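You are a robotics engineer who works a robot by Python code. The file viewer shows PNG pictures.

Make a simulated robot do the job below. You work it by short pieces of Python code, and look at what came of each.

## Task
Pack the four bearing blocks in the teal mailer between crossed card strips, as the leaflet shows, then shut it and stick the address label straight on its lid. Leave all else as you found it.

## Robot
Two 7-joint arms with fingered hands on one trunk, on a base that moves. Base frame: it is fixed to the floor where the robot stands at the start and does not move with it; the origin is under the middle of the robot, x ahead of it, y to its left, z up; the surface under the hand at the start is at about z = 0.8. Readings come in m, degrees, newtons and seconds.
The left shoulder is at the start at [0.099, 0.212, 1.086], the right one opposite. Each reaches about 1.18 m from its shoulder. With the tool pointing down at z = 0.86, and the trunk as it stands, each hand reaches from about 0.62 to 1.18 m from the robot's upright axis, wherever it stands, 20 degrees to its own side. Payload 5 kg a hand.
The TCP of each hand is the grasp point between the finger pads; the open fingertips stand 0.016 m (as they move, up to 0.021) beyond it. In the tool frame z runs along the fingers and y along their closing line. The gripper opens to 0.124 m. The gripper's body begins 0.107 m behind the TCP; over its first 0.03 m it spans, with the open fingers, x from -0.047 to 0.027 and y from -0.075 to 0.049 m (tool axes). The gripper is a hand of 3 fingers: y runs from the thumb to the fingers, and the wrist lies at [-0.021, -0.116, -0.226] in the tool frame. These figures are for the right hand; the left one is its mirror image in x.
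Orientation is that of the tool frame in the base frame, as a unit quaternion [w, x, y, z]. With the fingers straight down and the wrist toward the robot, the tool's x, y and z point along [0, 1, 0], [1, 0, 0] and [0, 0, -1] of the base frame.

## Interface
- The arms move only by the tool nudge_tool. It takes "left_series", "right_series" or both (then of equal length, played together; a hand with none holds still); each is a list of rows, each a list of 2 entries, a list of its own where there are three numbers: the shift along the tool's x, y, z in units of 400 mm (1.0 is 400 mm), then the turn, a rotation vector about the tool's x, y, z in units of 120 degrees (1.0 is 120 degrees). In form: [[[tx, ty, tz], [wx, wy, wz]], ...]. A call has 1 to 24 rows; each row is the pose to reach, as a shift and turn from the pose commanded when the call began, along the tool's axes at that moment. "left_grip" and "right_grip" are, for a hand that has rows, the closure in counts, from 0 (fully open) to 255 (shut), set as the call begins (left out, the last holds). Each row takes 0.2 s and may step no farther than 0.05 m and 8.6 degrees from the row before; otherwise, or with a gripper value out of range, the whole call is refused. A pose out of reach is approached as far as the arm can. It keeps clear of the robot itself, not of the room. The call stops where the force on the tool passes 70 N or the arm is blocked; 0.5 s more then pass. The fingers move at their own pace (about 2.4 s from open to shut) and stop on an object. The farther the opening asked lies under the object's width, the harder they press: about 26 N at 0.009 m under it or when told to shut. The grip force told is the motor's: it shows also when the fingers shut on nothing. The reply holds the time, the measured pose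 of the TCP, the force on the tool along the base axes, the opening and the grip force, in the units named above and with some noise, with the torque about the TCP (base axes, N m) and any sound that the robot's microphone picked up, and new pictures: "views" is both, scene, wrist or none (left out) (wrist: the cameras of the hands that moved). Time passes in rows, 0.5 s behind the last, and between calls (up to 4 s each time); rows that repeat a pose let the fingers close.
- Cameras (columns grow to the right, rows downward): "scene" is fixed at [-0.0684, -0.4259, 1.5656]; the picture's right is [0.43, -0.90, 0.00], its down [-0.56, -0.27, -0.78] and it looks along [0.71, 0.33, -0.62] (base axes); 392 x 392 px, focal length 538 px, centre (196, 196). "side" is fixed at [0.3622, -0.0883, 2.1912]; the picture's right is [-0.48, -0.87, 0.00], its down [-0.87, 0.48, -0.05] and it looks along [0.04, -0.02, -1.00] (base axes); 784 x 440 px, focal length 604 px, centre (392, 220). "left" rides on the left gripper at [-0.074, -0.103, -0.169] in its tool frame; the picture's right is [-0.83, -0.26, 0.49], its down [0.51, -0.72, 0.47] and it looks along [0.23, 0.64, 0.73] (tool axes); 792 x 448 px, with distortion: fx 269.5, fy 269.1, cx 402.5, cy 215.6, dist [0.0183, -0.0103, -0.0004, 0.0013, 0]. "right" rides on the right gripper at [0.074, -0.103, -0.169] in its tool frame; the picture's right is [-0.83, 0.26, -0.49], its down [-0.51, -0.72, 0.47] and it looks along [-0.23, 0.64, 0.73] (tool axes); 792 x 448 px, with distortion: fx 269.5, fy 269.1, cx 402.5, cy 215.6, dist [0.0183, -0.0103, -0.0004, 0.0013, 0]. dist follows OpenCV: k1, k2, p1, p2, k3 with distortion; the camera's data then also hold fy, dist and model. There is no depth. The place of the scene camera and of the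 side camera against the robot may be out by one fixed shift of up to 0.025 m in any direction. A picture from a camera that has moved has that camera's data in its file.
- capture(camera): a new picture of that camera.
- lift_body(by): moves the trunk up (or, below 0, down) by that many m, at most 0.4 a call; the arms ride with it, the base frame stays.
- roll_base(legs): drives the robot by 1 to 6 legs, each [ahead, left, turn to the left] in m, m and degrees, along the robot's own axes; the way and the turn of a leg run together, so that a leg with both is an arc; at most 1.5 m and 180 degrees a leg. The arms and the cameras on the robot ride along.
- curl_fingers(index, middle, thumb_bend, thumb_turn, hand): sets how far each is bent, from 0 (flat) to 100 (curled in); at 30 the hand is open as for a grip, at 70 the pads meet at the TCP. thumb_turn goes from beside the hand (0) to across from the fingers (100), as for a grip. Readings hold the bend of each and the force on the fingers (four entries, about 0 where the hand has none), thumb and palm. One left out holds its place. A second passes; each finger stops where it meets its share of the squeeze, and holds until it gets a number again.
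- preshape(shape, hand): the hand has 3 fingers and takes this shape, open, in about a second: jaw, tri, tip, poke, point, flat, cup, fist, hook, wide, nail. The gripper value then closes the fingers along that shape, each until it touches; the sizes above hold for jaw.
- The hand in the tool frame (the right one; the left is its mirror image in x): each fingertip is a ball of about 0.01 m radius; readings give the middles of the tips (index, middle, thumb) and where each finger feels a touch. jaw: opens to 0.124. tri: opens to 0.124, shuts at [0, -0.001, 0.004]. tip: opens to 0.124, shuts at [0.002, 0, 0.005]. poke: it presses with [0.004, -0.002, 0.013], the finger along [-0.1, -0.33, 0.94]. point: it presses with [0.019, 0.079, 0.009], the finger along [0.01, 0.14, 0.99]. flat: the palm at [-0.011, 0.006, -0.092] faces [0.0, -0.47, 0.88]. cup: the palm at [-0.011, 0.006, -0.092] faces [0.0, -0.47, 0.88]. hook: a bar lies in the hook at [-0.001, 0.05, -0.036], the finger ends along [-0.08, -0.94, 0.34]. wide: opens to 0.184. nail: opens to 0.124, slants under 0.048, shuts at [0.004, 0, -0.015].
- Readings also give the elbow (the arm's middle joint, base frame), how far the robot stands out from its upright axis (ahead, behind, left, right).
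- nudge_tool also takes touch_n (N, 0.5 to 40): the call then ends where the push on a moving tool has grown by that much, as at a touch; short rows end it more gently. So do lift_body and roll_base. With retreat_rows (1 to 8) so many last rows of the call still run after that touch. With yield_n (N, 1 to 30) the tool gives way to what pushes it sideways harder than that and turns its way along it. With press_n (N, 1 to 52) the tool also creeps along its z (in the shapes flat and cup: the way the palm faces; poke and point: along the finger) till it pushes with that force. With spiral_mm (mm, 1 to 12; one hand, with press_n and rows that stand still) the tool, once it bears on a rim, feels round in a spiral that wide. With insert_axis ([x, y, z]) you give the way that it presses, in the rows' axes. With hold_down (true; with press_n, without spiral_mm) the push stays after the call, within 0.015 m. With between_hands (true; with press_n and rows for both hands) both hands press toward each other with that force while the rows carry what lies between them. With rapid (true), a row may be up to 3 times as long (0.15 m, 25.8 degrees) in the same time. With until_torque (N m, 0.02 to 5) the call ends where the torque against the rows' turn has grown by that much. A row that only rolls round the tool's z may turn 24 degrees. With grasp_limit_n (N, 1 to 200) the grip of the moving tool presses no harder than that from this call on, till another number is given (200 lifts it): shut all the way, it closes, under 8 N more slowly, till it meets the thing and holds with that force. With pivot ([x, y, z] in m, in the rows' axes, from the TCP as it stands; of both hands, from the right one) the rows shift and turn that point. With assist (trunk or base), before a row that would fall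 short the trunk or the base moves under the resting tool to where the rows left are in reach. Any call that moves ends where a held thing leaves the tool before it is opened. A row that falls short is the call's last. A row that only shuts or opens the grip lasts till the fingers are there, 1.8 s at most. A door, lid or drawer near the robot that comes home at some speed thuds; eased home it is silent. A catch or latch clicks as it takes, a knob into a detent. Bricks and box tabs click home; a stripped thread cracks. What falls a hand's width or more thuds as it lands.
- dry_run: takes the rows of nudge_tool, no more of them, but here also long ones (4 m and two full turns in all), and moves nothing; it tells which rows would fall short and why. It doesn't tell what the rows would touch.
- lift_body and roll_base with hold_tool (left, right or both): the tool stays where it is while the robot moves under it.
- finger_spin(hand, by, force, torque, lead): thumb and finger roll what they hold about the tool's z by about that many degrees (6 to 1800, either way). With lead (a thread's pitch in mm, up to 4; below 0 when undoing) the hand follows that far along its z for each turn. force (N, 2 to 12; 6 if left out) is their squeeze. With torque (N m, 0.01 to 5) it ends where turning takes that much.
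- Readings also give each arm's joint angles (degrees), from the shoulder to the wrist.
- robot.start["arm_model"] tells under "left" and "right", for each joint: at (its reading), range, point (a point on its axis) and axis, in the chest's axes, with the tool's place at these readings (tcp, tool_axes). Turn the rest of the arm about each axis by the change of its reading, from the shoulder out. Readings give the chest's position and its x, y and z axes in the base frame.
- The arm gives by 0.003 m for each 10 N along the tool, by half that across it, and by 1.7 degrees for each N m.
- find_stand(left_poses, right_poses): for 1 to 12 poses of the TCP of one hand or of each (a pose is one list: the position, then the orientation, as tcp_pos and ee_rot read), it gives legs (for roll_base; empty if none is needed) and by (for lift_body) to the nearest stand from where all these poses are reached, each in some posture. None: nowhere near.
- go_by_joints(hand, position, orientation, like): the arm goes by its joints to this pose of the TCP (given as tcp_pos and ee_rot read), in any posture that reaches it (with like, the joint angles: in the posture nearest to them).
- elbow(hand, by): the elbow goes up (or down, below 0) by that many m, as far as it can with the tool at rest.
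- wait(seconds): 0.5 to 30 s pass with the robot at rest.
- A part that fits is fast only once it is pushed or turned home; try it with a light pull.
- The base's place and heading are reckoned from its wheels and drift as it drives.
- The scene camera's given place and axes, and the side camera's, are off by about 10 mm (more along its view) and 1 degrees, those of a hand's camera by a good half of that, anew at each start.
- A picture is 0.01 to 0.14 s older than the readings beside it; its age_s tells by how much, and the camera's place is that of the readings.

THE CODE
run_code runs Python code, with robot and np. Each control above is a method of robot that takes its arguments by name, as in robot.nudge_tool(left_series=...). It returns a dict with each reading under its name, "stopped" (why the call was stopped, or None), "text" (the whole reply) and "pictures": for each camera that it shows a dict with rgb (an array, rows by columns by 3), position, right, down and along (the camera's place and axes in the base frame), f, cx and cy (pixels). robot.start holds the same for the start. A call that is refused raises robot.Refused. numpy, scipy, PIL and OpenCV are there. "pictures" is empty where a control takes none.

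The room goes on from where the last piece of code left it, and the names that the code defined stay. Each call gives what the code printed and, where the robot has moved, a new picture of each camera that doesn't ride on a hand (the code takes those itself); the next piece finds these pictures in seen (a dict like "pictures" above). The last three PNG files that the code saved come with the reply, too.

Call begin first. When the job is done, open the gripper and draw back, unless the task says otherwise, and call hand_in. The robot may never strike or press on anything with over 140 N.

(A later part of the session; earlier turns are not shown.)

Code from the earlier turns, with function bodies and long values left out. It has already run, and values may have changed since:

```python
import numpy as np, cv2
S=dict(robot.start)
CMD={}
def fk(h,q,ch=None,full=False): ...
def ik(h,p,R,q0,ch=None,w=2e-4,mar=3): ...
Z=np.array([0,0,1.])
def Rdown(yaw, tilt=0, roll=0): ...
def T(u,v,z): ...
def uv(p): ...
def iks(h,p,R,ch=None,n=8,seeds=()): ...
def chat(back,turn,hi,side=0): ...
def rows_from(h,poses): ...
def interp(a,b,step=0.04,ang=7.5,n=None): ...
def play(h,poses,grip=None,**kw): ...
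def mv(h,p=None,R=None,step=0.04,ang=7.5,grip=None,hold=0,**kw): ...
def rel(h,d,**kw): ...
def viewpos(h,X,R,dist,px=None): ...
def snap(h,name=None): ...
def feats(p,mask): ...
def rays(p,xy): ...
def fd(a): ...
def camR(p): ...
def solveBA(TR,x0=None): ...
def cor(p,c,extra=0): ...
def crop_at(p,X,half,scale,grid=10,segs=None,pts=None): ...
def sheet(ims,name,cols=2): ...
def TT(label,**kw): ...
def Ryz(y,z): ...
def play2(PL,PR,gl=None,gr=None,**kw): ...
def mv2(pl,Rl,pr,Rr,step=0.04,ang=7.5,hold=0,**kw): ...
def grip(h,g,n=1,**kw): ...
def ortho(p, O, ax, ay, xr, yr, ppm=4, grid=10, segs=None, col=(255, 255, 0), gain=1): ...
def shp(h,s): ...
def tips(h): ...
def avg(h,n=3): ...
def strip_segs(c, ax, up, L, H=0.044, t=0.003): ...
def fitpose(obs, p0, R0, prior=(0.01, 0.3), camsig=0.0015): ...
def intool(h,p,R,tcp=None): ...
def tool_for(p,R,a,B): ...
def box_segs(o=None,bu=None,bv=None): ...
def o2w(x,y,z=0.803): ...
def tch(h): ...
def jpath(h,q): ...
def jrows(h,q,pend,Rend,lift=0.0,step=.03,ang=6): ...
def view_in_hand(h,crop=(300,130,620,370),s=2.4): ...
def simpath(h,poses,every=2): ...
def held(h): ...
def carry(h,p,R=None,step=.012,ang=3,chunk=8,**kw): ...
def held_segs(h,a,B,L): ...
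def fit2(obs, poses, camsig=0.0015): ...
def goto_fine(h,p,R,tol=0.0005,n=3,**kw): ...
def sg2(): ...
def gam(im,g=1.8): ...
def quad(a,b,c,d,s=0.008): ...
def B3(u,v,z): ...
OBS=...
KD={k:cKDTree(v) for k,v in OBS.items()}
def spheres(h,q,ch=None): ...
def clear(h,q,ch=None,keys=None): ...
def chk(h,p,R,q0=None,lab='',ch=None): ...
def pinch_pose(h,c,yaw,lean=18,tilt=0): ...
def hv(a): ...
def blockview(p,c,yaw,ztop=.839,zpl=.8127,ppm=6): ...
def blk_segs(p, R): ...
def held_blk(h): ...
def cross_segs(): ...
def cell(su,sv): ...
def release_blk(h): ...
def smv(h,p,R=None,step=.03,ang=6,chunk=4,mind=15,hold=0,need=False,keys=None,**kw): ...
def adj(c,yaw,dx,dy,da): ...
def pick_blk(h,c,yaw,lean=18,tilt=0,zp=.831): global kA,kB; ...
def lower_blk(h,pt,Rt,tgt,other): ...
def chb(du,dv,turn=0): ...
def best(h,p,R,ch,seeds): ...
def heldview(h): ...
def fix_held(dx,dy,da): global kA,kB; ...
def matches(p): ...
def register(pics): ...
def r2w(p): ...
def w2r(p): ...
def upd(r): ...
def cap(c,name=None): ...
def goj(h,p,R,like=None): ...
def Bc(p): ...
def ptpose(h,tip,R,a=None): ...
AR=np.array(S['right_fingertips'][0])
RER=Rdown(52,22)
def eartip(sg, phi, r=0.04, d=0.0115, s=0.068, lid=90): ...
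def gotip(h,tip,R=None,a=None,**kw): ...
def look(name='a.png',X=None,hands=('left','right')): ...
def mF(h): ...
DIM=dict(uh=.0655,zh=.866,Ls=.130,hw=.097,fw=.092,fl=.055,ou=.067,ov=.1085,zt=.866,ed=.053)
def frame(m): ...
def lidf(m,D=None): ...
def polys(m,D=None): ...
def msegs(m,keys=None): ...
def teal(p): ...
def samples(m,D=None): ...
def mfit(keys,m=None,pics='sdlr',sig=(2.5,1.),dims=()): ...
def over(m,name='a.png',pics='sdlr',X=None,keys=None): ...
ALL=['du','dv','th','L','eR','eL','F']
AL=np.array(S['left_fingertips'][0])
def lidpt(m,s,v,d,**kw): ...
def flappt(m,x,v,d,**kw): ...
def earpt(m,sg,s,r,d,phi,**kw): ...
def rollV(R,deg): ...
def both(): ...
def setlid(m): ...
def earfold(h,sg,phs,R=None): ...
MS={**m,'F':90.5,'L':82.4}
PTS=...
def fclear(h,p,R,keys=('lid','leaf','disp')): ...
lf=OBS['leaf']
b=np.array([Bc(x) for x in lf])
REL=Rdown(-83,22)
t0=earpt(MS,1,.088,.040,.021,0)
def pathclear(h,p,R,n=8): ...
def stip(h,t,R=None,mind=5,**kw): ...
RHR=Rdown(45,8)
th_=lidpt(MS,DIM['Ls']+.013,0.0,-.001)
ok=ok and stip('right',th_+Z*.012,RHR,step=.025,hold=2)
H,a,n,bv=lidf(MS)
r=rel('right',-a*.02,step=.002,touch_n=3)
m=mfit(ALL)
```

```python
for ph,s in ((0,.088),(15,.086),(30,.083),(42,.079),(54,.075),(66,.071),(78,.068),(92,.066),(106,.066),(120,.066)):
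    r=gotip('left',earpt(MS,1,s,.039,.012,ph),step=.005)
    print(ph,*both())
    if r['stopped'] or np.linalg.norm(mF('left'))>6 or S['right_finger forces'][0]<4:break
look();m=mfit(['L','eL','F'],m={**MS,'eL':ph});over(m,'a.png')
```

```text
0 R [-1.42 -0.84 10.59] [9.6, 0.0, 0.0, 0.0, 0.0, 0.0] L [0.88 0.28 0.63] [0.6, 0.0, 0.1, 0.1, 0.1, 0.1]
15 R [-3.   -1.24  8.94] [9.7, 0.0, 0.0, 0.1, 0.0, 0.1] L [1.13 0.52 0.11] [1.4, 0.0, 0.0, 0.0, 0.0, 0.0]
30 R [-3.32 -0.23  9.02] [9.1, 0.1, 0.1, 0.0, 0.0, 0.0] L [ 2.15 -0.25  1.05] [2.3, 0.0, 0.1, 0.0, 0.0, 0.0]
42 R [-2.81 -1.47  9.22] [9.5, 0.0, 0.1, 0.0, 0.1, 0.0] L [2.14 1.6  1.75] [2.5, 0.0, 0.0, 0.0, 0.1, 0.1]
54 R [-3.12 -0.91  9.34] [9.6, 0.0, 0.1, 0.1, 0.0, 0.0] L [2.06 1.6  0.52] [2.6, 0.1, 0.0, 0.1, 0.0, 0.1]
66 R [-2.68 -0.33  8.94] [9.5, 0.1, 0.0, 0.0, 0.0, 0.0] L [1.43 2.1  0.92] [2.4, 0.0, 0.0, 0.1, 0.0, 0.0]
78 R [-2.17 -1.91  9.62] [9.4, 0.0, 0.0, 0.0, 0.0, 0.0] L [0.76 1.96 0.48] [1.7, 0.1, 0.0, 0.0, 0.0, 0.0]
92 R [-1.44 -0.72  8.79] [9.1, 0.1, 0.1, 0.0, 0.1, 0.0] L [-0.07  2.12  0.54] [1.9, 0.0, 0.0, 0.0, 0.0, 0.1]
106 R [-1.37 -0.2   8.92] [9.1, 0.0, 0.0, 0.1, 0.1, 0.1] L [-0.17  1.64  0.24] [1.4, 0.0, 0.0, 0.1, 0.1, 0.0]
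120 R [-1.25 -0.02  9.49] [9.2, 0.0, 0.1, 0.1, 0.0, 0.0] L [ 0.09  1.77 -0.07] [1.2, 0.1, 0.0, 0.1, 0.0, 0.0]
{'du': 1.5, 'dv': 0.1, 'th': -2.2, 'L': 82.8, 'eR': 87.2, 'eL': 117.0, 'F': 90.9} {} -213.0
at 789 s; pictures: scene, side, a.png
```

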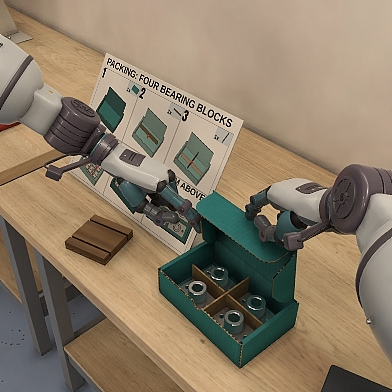

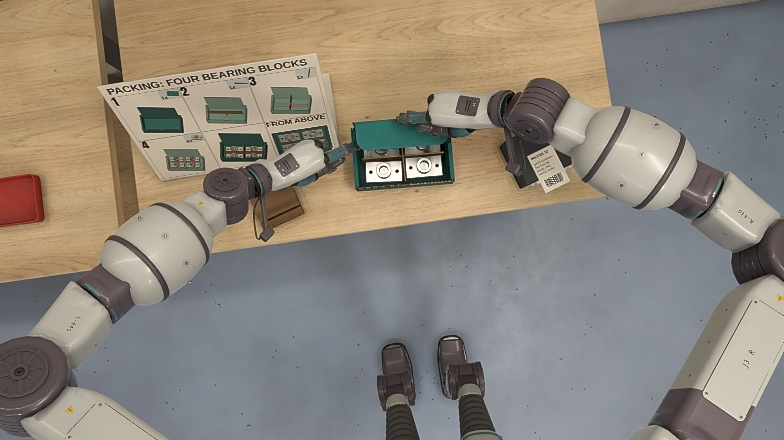

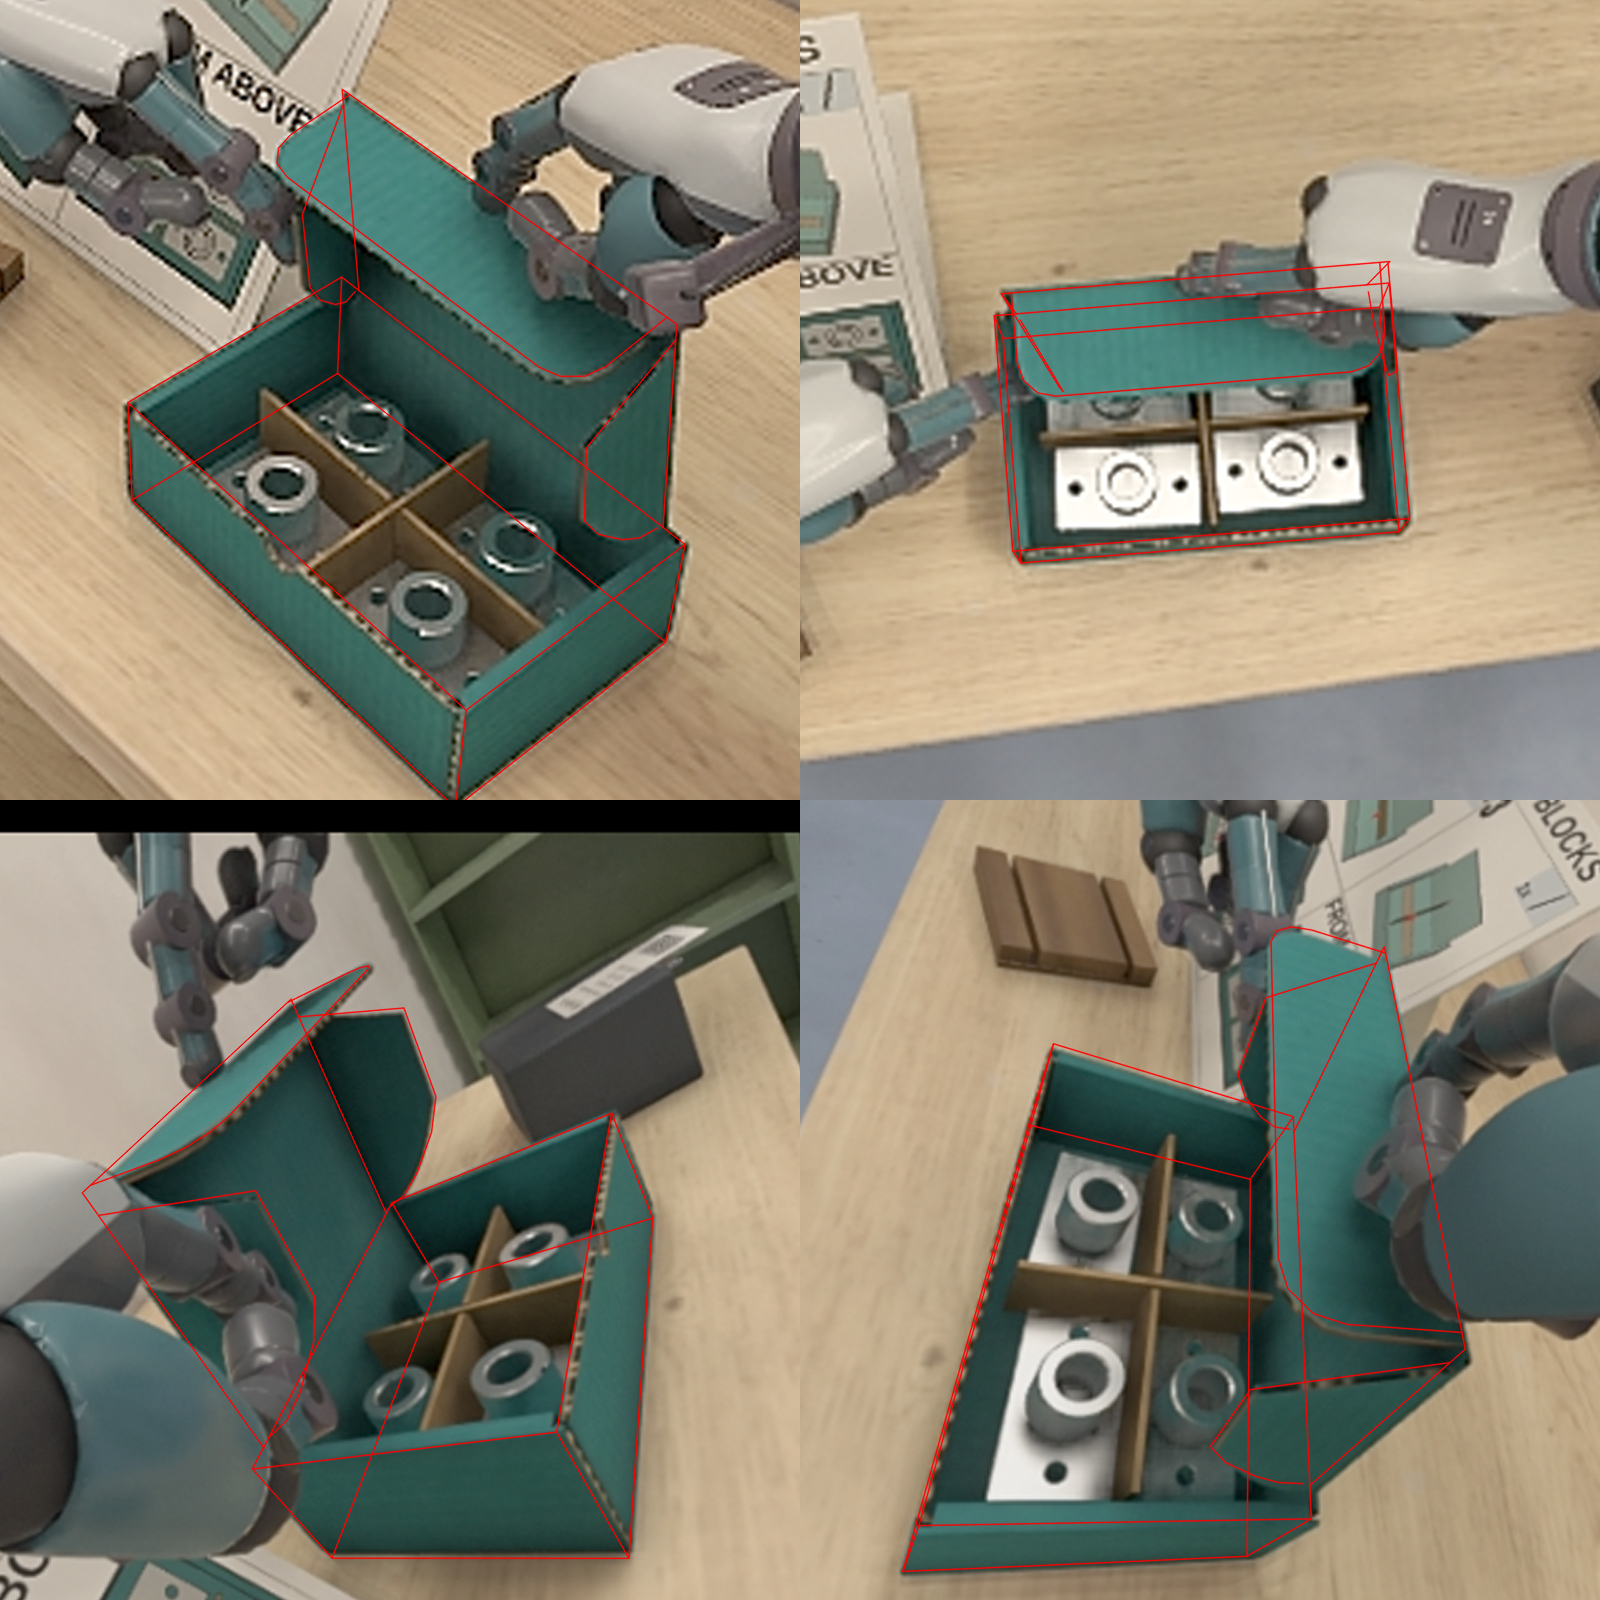

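```python
earfold('left',1,[122,125]);upd(robot.wait(seconds=1))
earfold('left',1,np.arange(120,69,-6))
gotip('left',earpt(MS,1,.066,.045,.03,75),step=.01)
upd(robot.wait(seconds=3))
look();m=mfit(['L','eL','eR','F'],m={**MS,'eL':84});over(m,'a.png')
```

```text
{'du': 1.5, 'dv': 0.1, 'th': -2.2, 'L': 82.8, 'eR': 87.0, 'eL': 82.8, 'F': 91.1} {} -223.1
at 796 s; pictures: scene, side, a.png
```

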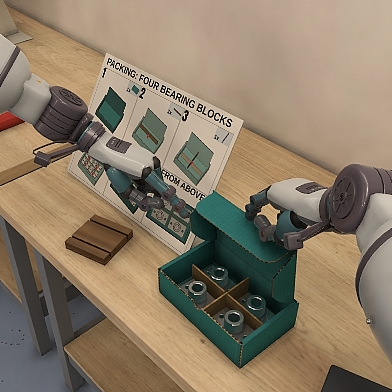

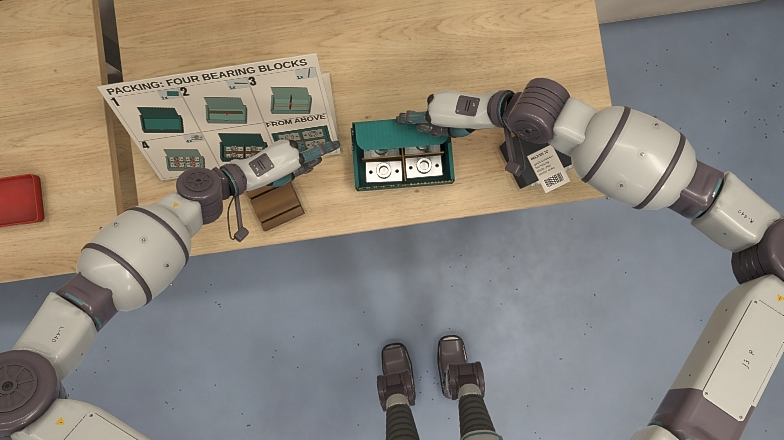

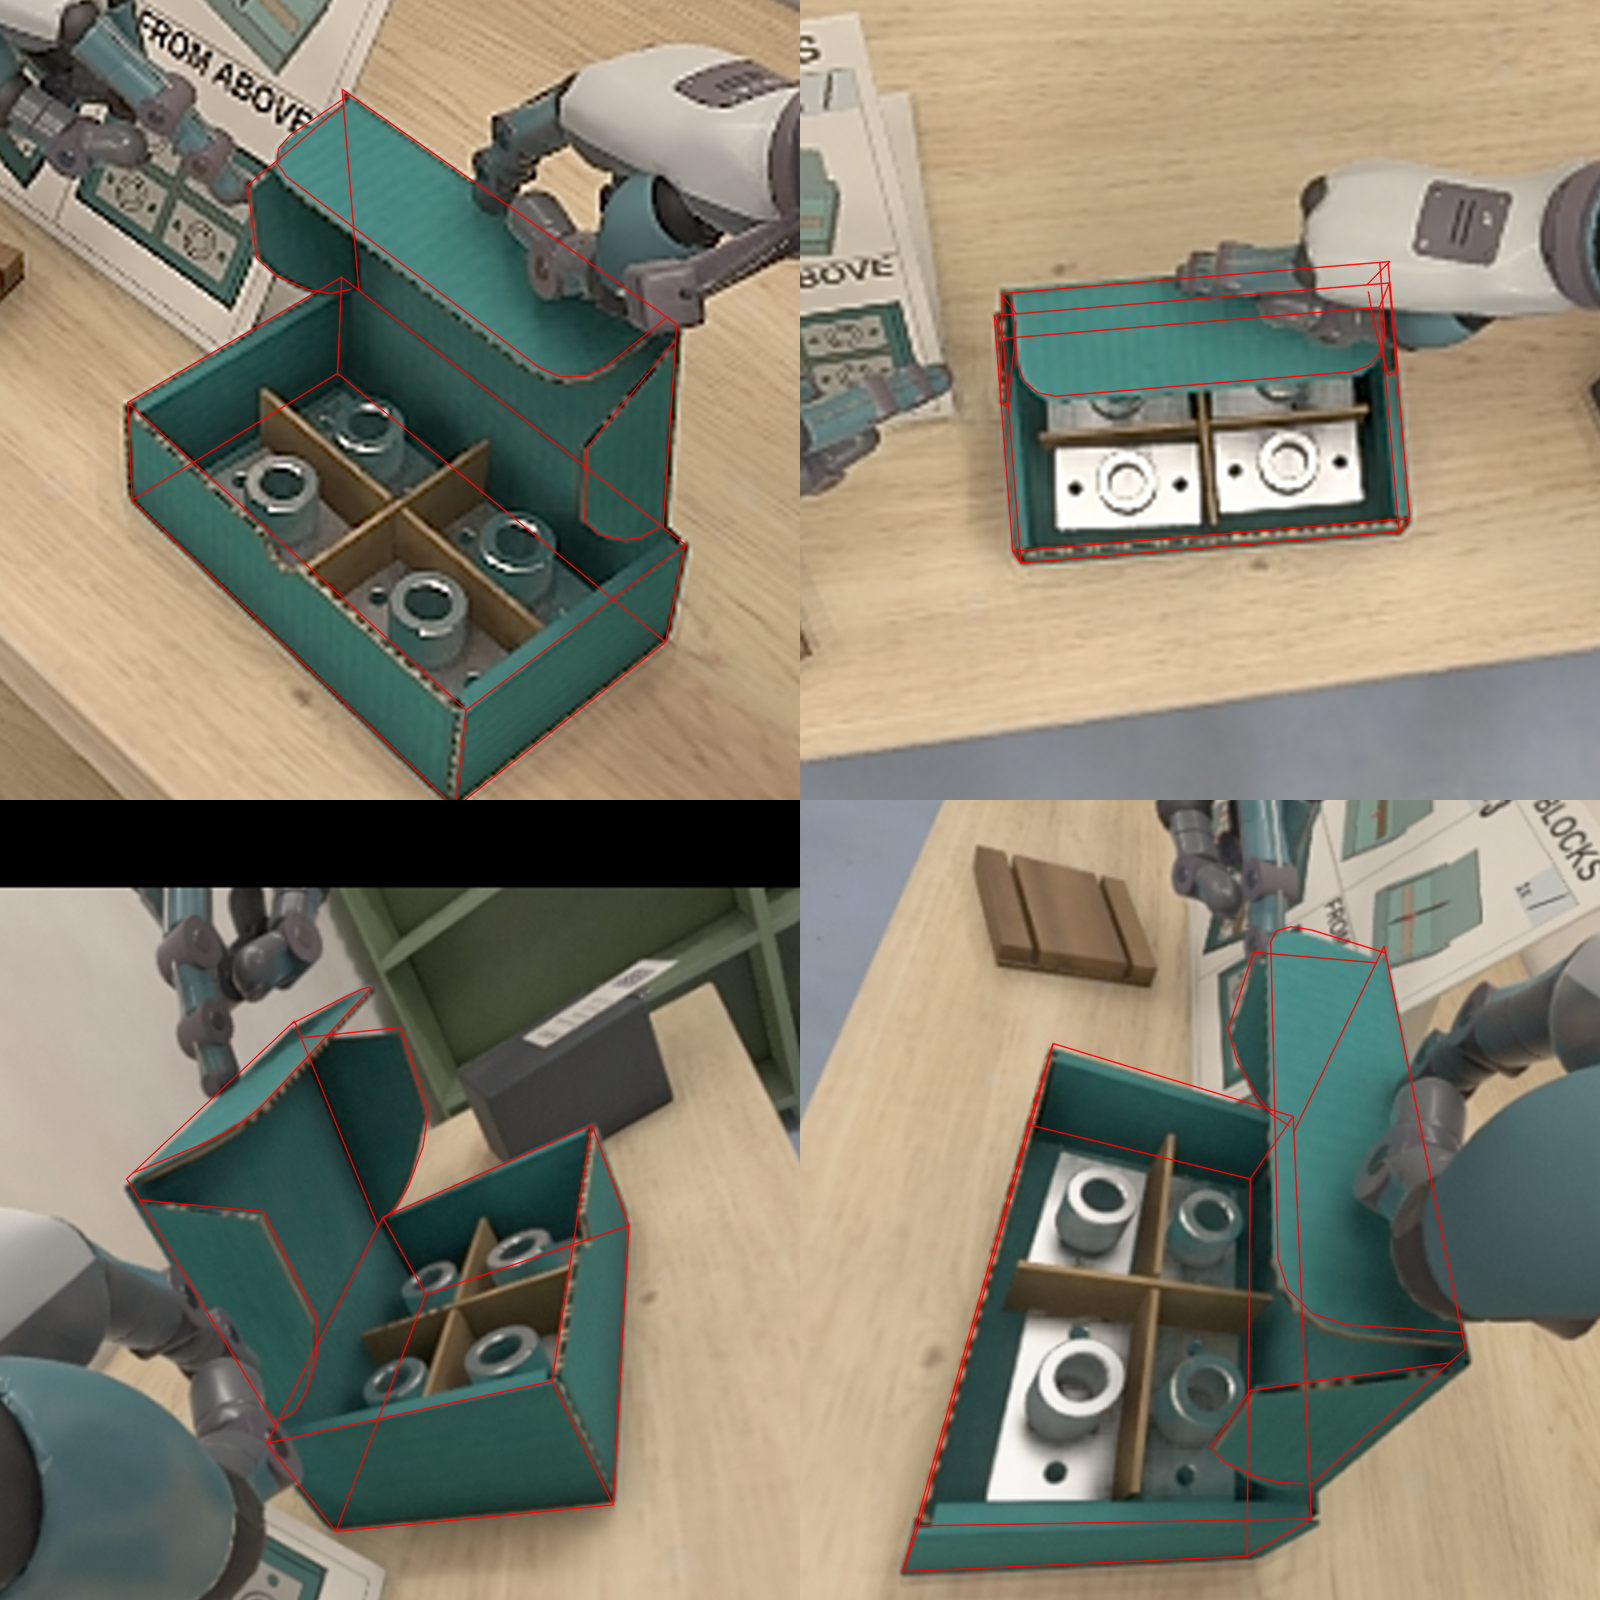

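```python
earfold('left',1,np.linspace(80,130.5,10));upd(robot.wait(seconds=1.5))
earfold('left',1,np.arange(124,69,-6))
gotip('left',earpt(MS,1,.066,.045,.03,75),step=.01)
rel('right',Z*.008,step=.002);rel('right',Z*.012,step=.006)
upd(robot.wait(seconds=2))
look();m=mfit(['L','eL','eR','F'],m={**MS,'eL':87});over(m,'a.png')
```

```text
{'du': 1.5, 'dv': 0.1, 'th': -2.2, 'L': 83.6, 'eR': 84.3, 'eL': 83.8, 'F': 88.1} {} -232.6
at 809 s; pictures: scene, side, a.png
```

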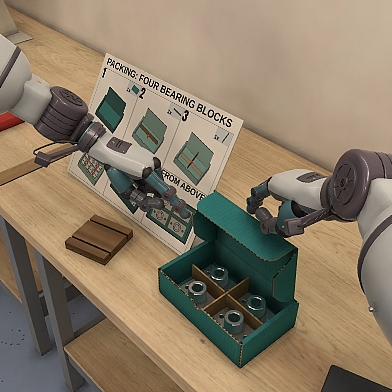

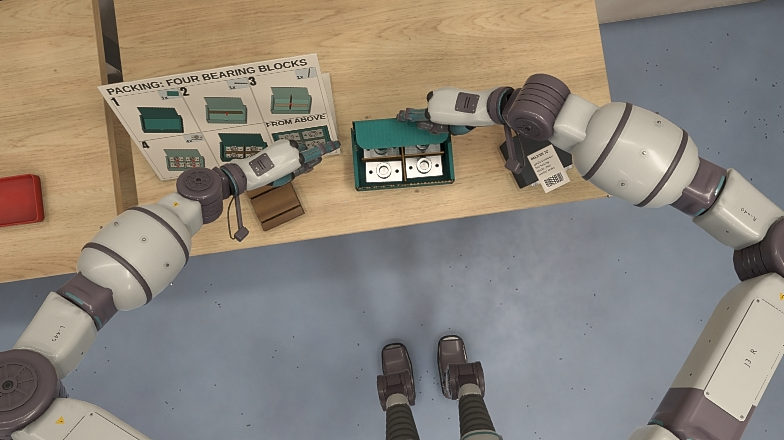

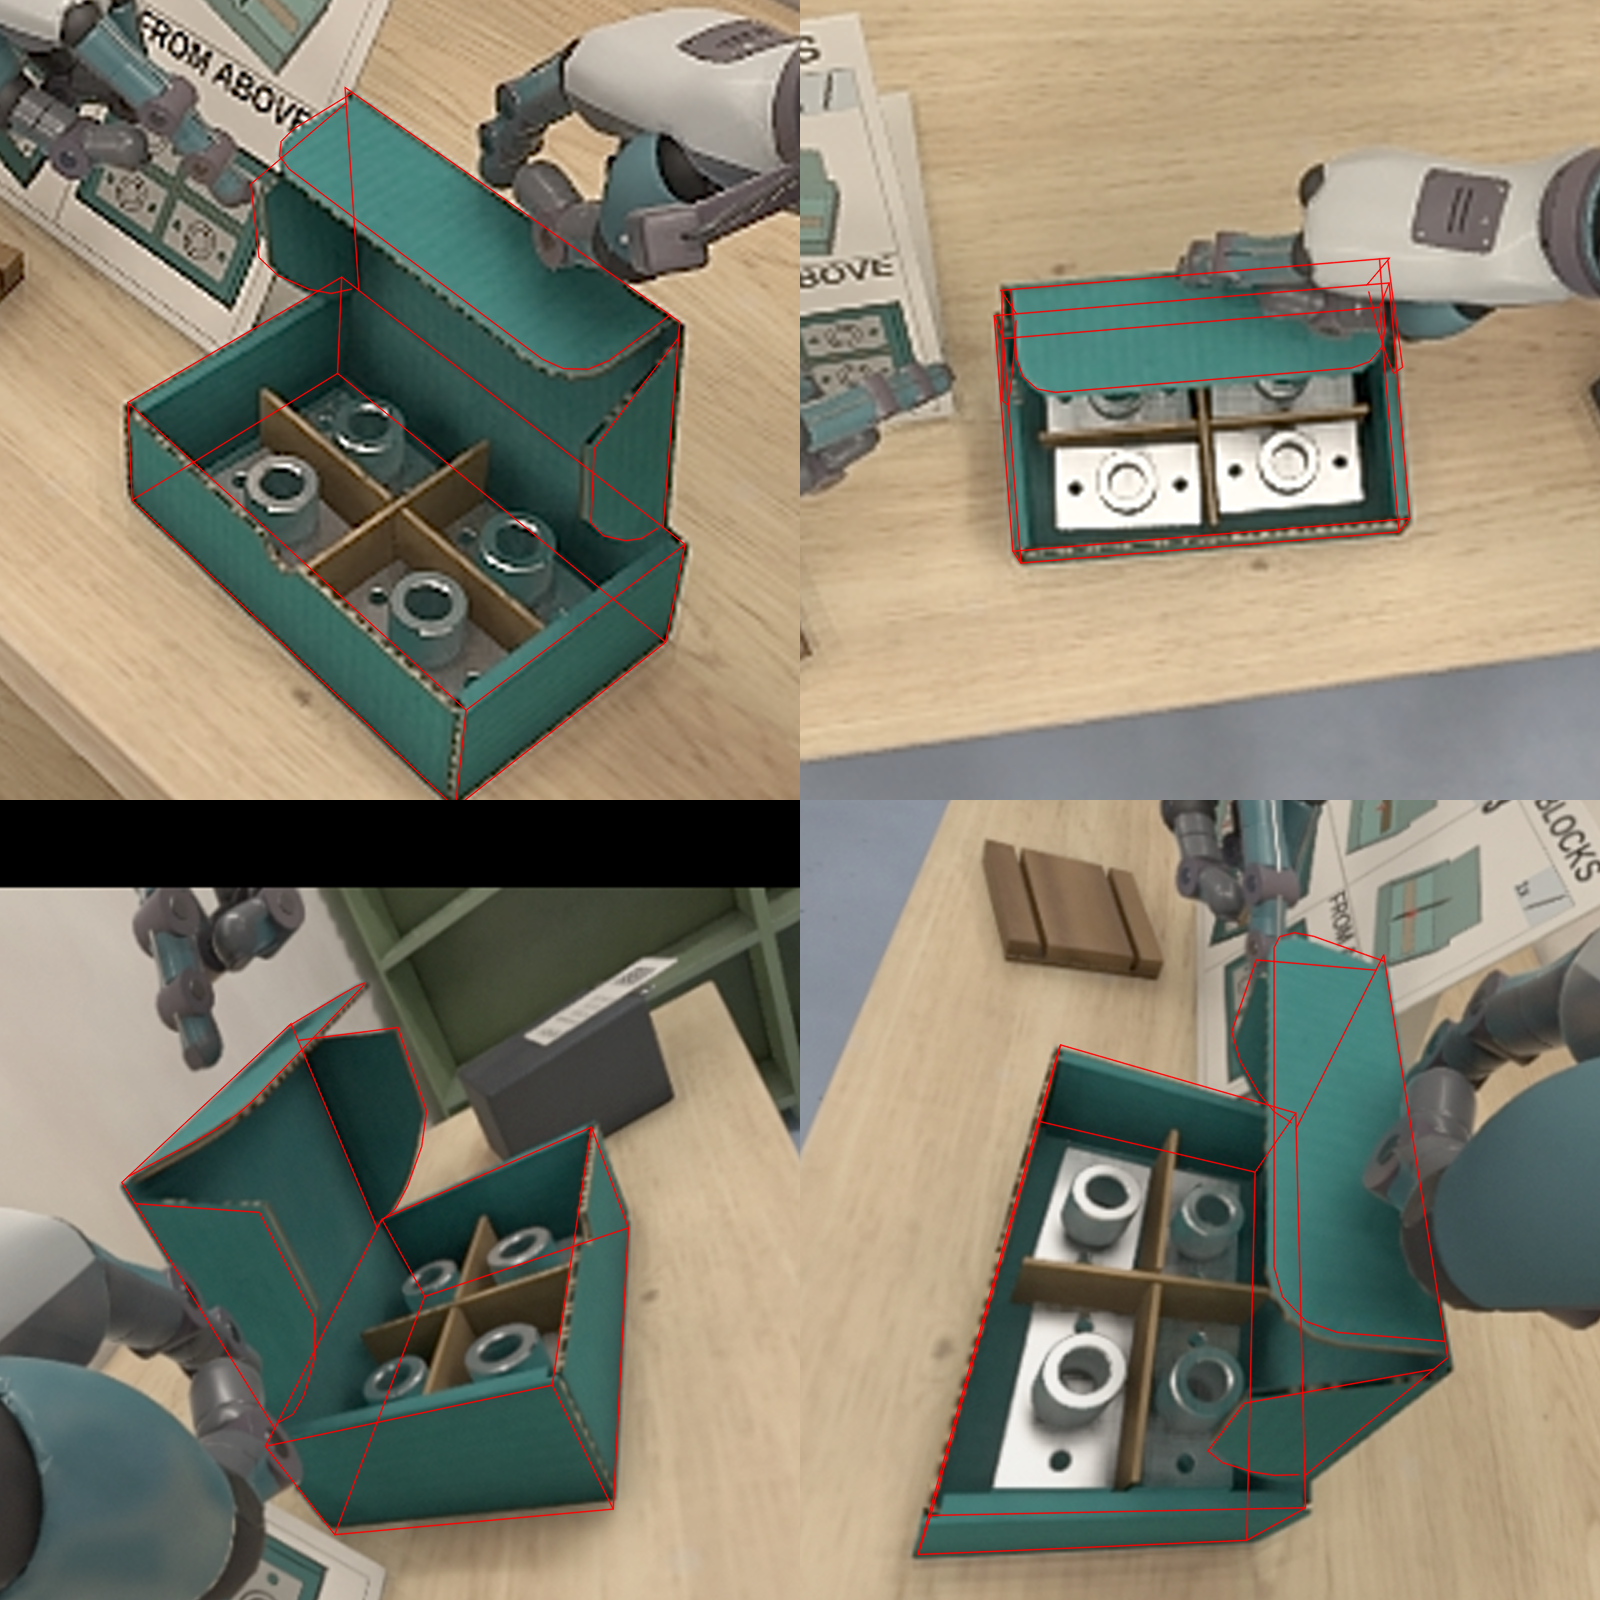

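```python
MS.update(L=82.8,eR=87,eL=87.5,F=90.5);setlid(MS)
RG=Rdown(-68,24)
ok=stip('left',B3(-.06,.16,.945),REL,step=.02)
ok=ok and stip('left',B3(-.12,.10,.925),RG,step=.02,ang=3)
ok=ok and stip('left',B3(-.118,.012,.895),RG,step=.02)
RP=Rdown(74,6);t0=lidpt(MS,.117,-.01,.024)
ok=ok and stip('right',np.r_[t0[:2],1.03],RP,step=.015,ang=4)
ok=ok and stip('right',t0,RP,step=.012,hold=2)
print(ok)
look();m=mfit(ALL);over(m,'a.png')
```

```text
left {'lid': (31, 'itip'), 'leaf': (58, 'itip'), 'disp': (358, 'itip')}
smv ok, worst (68, 'pip', 'leaf') q [ 109.   68. -132.  110.    0.   15.   68.] el [0.16 0.65 1.34]
left {'lid': (82, 'itip'), 'leaf': (140, 'itip'), 'disp': (341, 'itip')}
smv ok, worst (105, 'pip', 'lid') q [ 67.  74. -94. 127.  -5. -13.  67.] el [0.09 0.66 1.25]
left {'lid': (120, 'itip'), 'leaf': (184, 'itip'), 'disp': (254, 'itip')}
smv ok, worst (118, 'pip', 'lid') q [ 63.  63. -93. 126.  -8. -24.  68.] el [0.14 0.62 1.19]
right {'lid': (8, 'itip'), 'leaf': (156, 'itip'), 'disp': (197, 'tmcp')}
smv ok, worst (34, 'pip', 'lid') q [ 88.  37. -78.  77. 115. -67. -64.] el [ 0.35 -0.47  1.25]
right {'lid': (14, 'itip'), 'leaf': (152, 'itip'), 'disp': (184, 'tmcp')}
smv ok, worst (37, 'pip', 'lid') q [ 84.  36. -78.  76. 114. -66. -66.] el [ 0.35 -0.47  1.23]
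True
{'du': 3.0, 'dv': -0.2, 'th': -2.3, 'L': 83.0, 'eR': 86.5, 'eL': 80.9, 'F': 90.8} {} -229.2
at 819 s; pictures: scene, side, a.png
```

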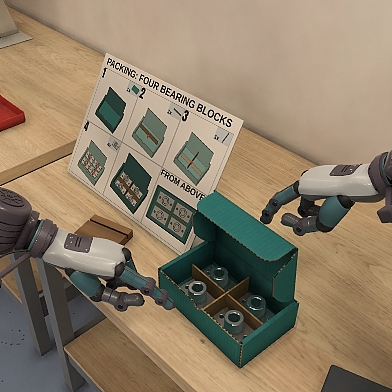

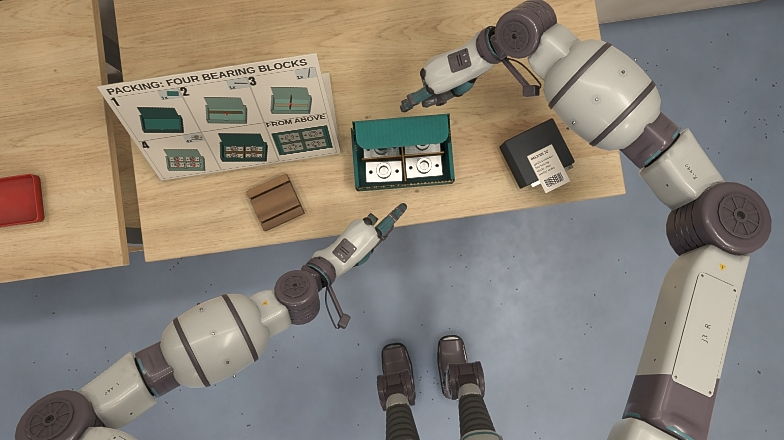

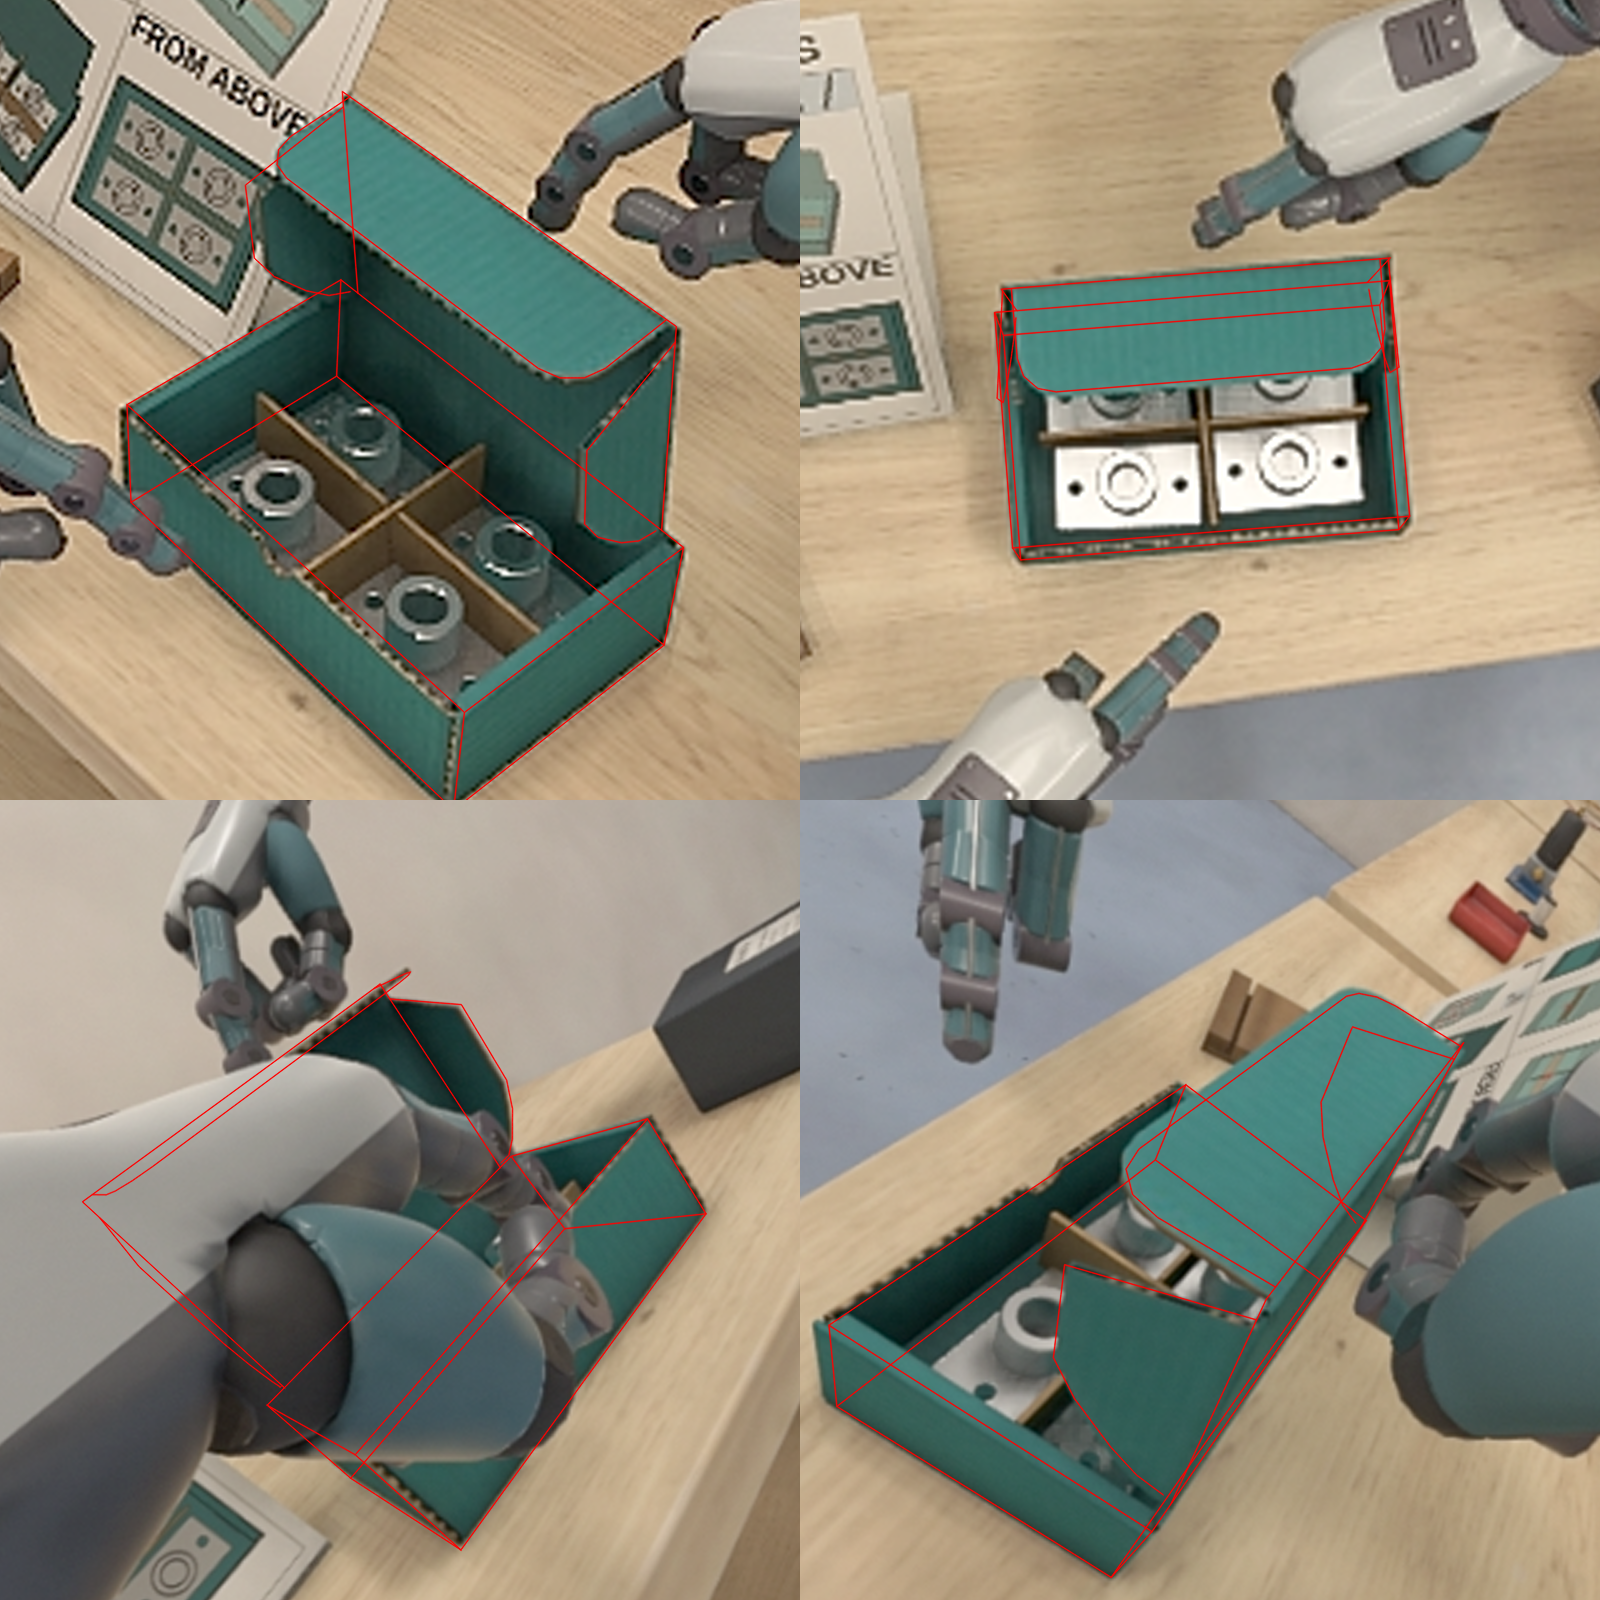

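```python
def lidto(L,s=.117,v=-.01,d=.011,R=None,**kw):
    return gotip('right',lidpt(MS,s,v,d,L=L),R,step=.005,**kw)
for L in (82,76,70,64,58,53,48,43):
    r=lidto(L);print(L,*both()[:3])
    if r['stopped'] or np.linalg.norm(mF('right'))>5:break
look();m=mfit(['du','dv','th','L','F'],m={**MS,'L':L+1},pics='sdr');over(m,'b.png')
```

```text
82 R [ 0.77 -0.44  0.47] [0.5, 0.0, 0.1, 0.0, 0.0, 0.0]
76 R [1.69 0.21 0.07] [1.2, 0.1, 0.0, 0.0, 0.1, 0.1]
70 R [1.54 0.19 0.07] [1.8, 0.1, 0.0, 0.0, 0.0, 0.0]
64 R [ 1.62 -0.75  0.31] [1.5, 0.0, 0.0, 0.0, 0.0, 0.0]
58 R [ 1.76 -0.28  0.42] [1.5, 0.0, 0.1, 0.0, 0.1, 0.0]
53 R [1.72 0.17 0.67] [1.7, 0.0, 0.0, 0.1, 0.0, 0.0]
48 R [1.61 0.01 0.57] [1.8, 0.1, 0.0, 0.1, 0.1, 0.0]
43 R [0.98 0.26 1.36] [1.6, 0.0, 0.0, 0.0, 0.0, 0.0]
{'du': 1.5, 'dv': 0.1, 'th': -2.3, 'L': 41.8, 'eR': 87, 'eL': 87.5, 'F': 87.1} {} -147.3
at 831 s; pictures: scene, side, a.png, b.png
```

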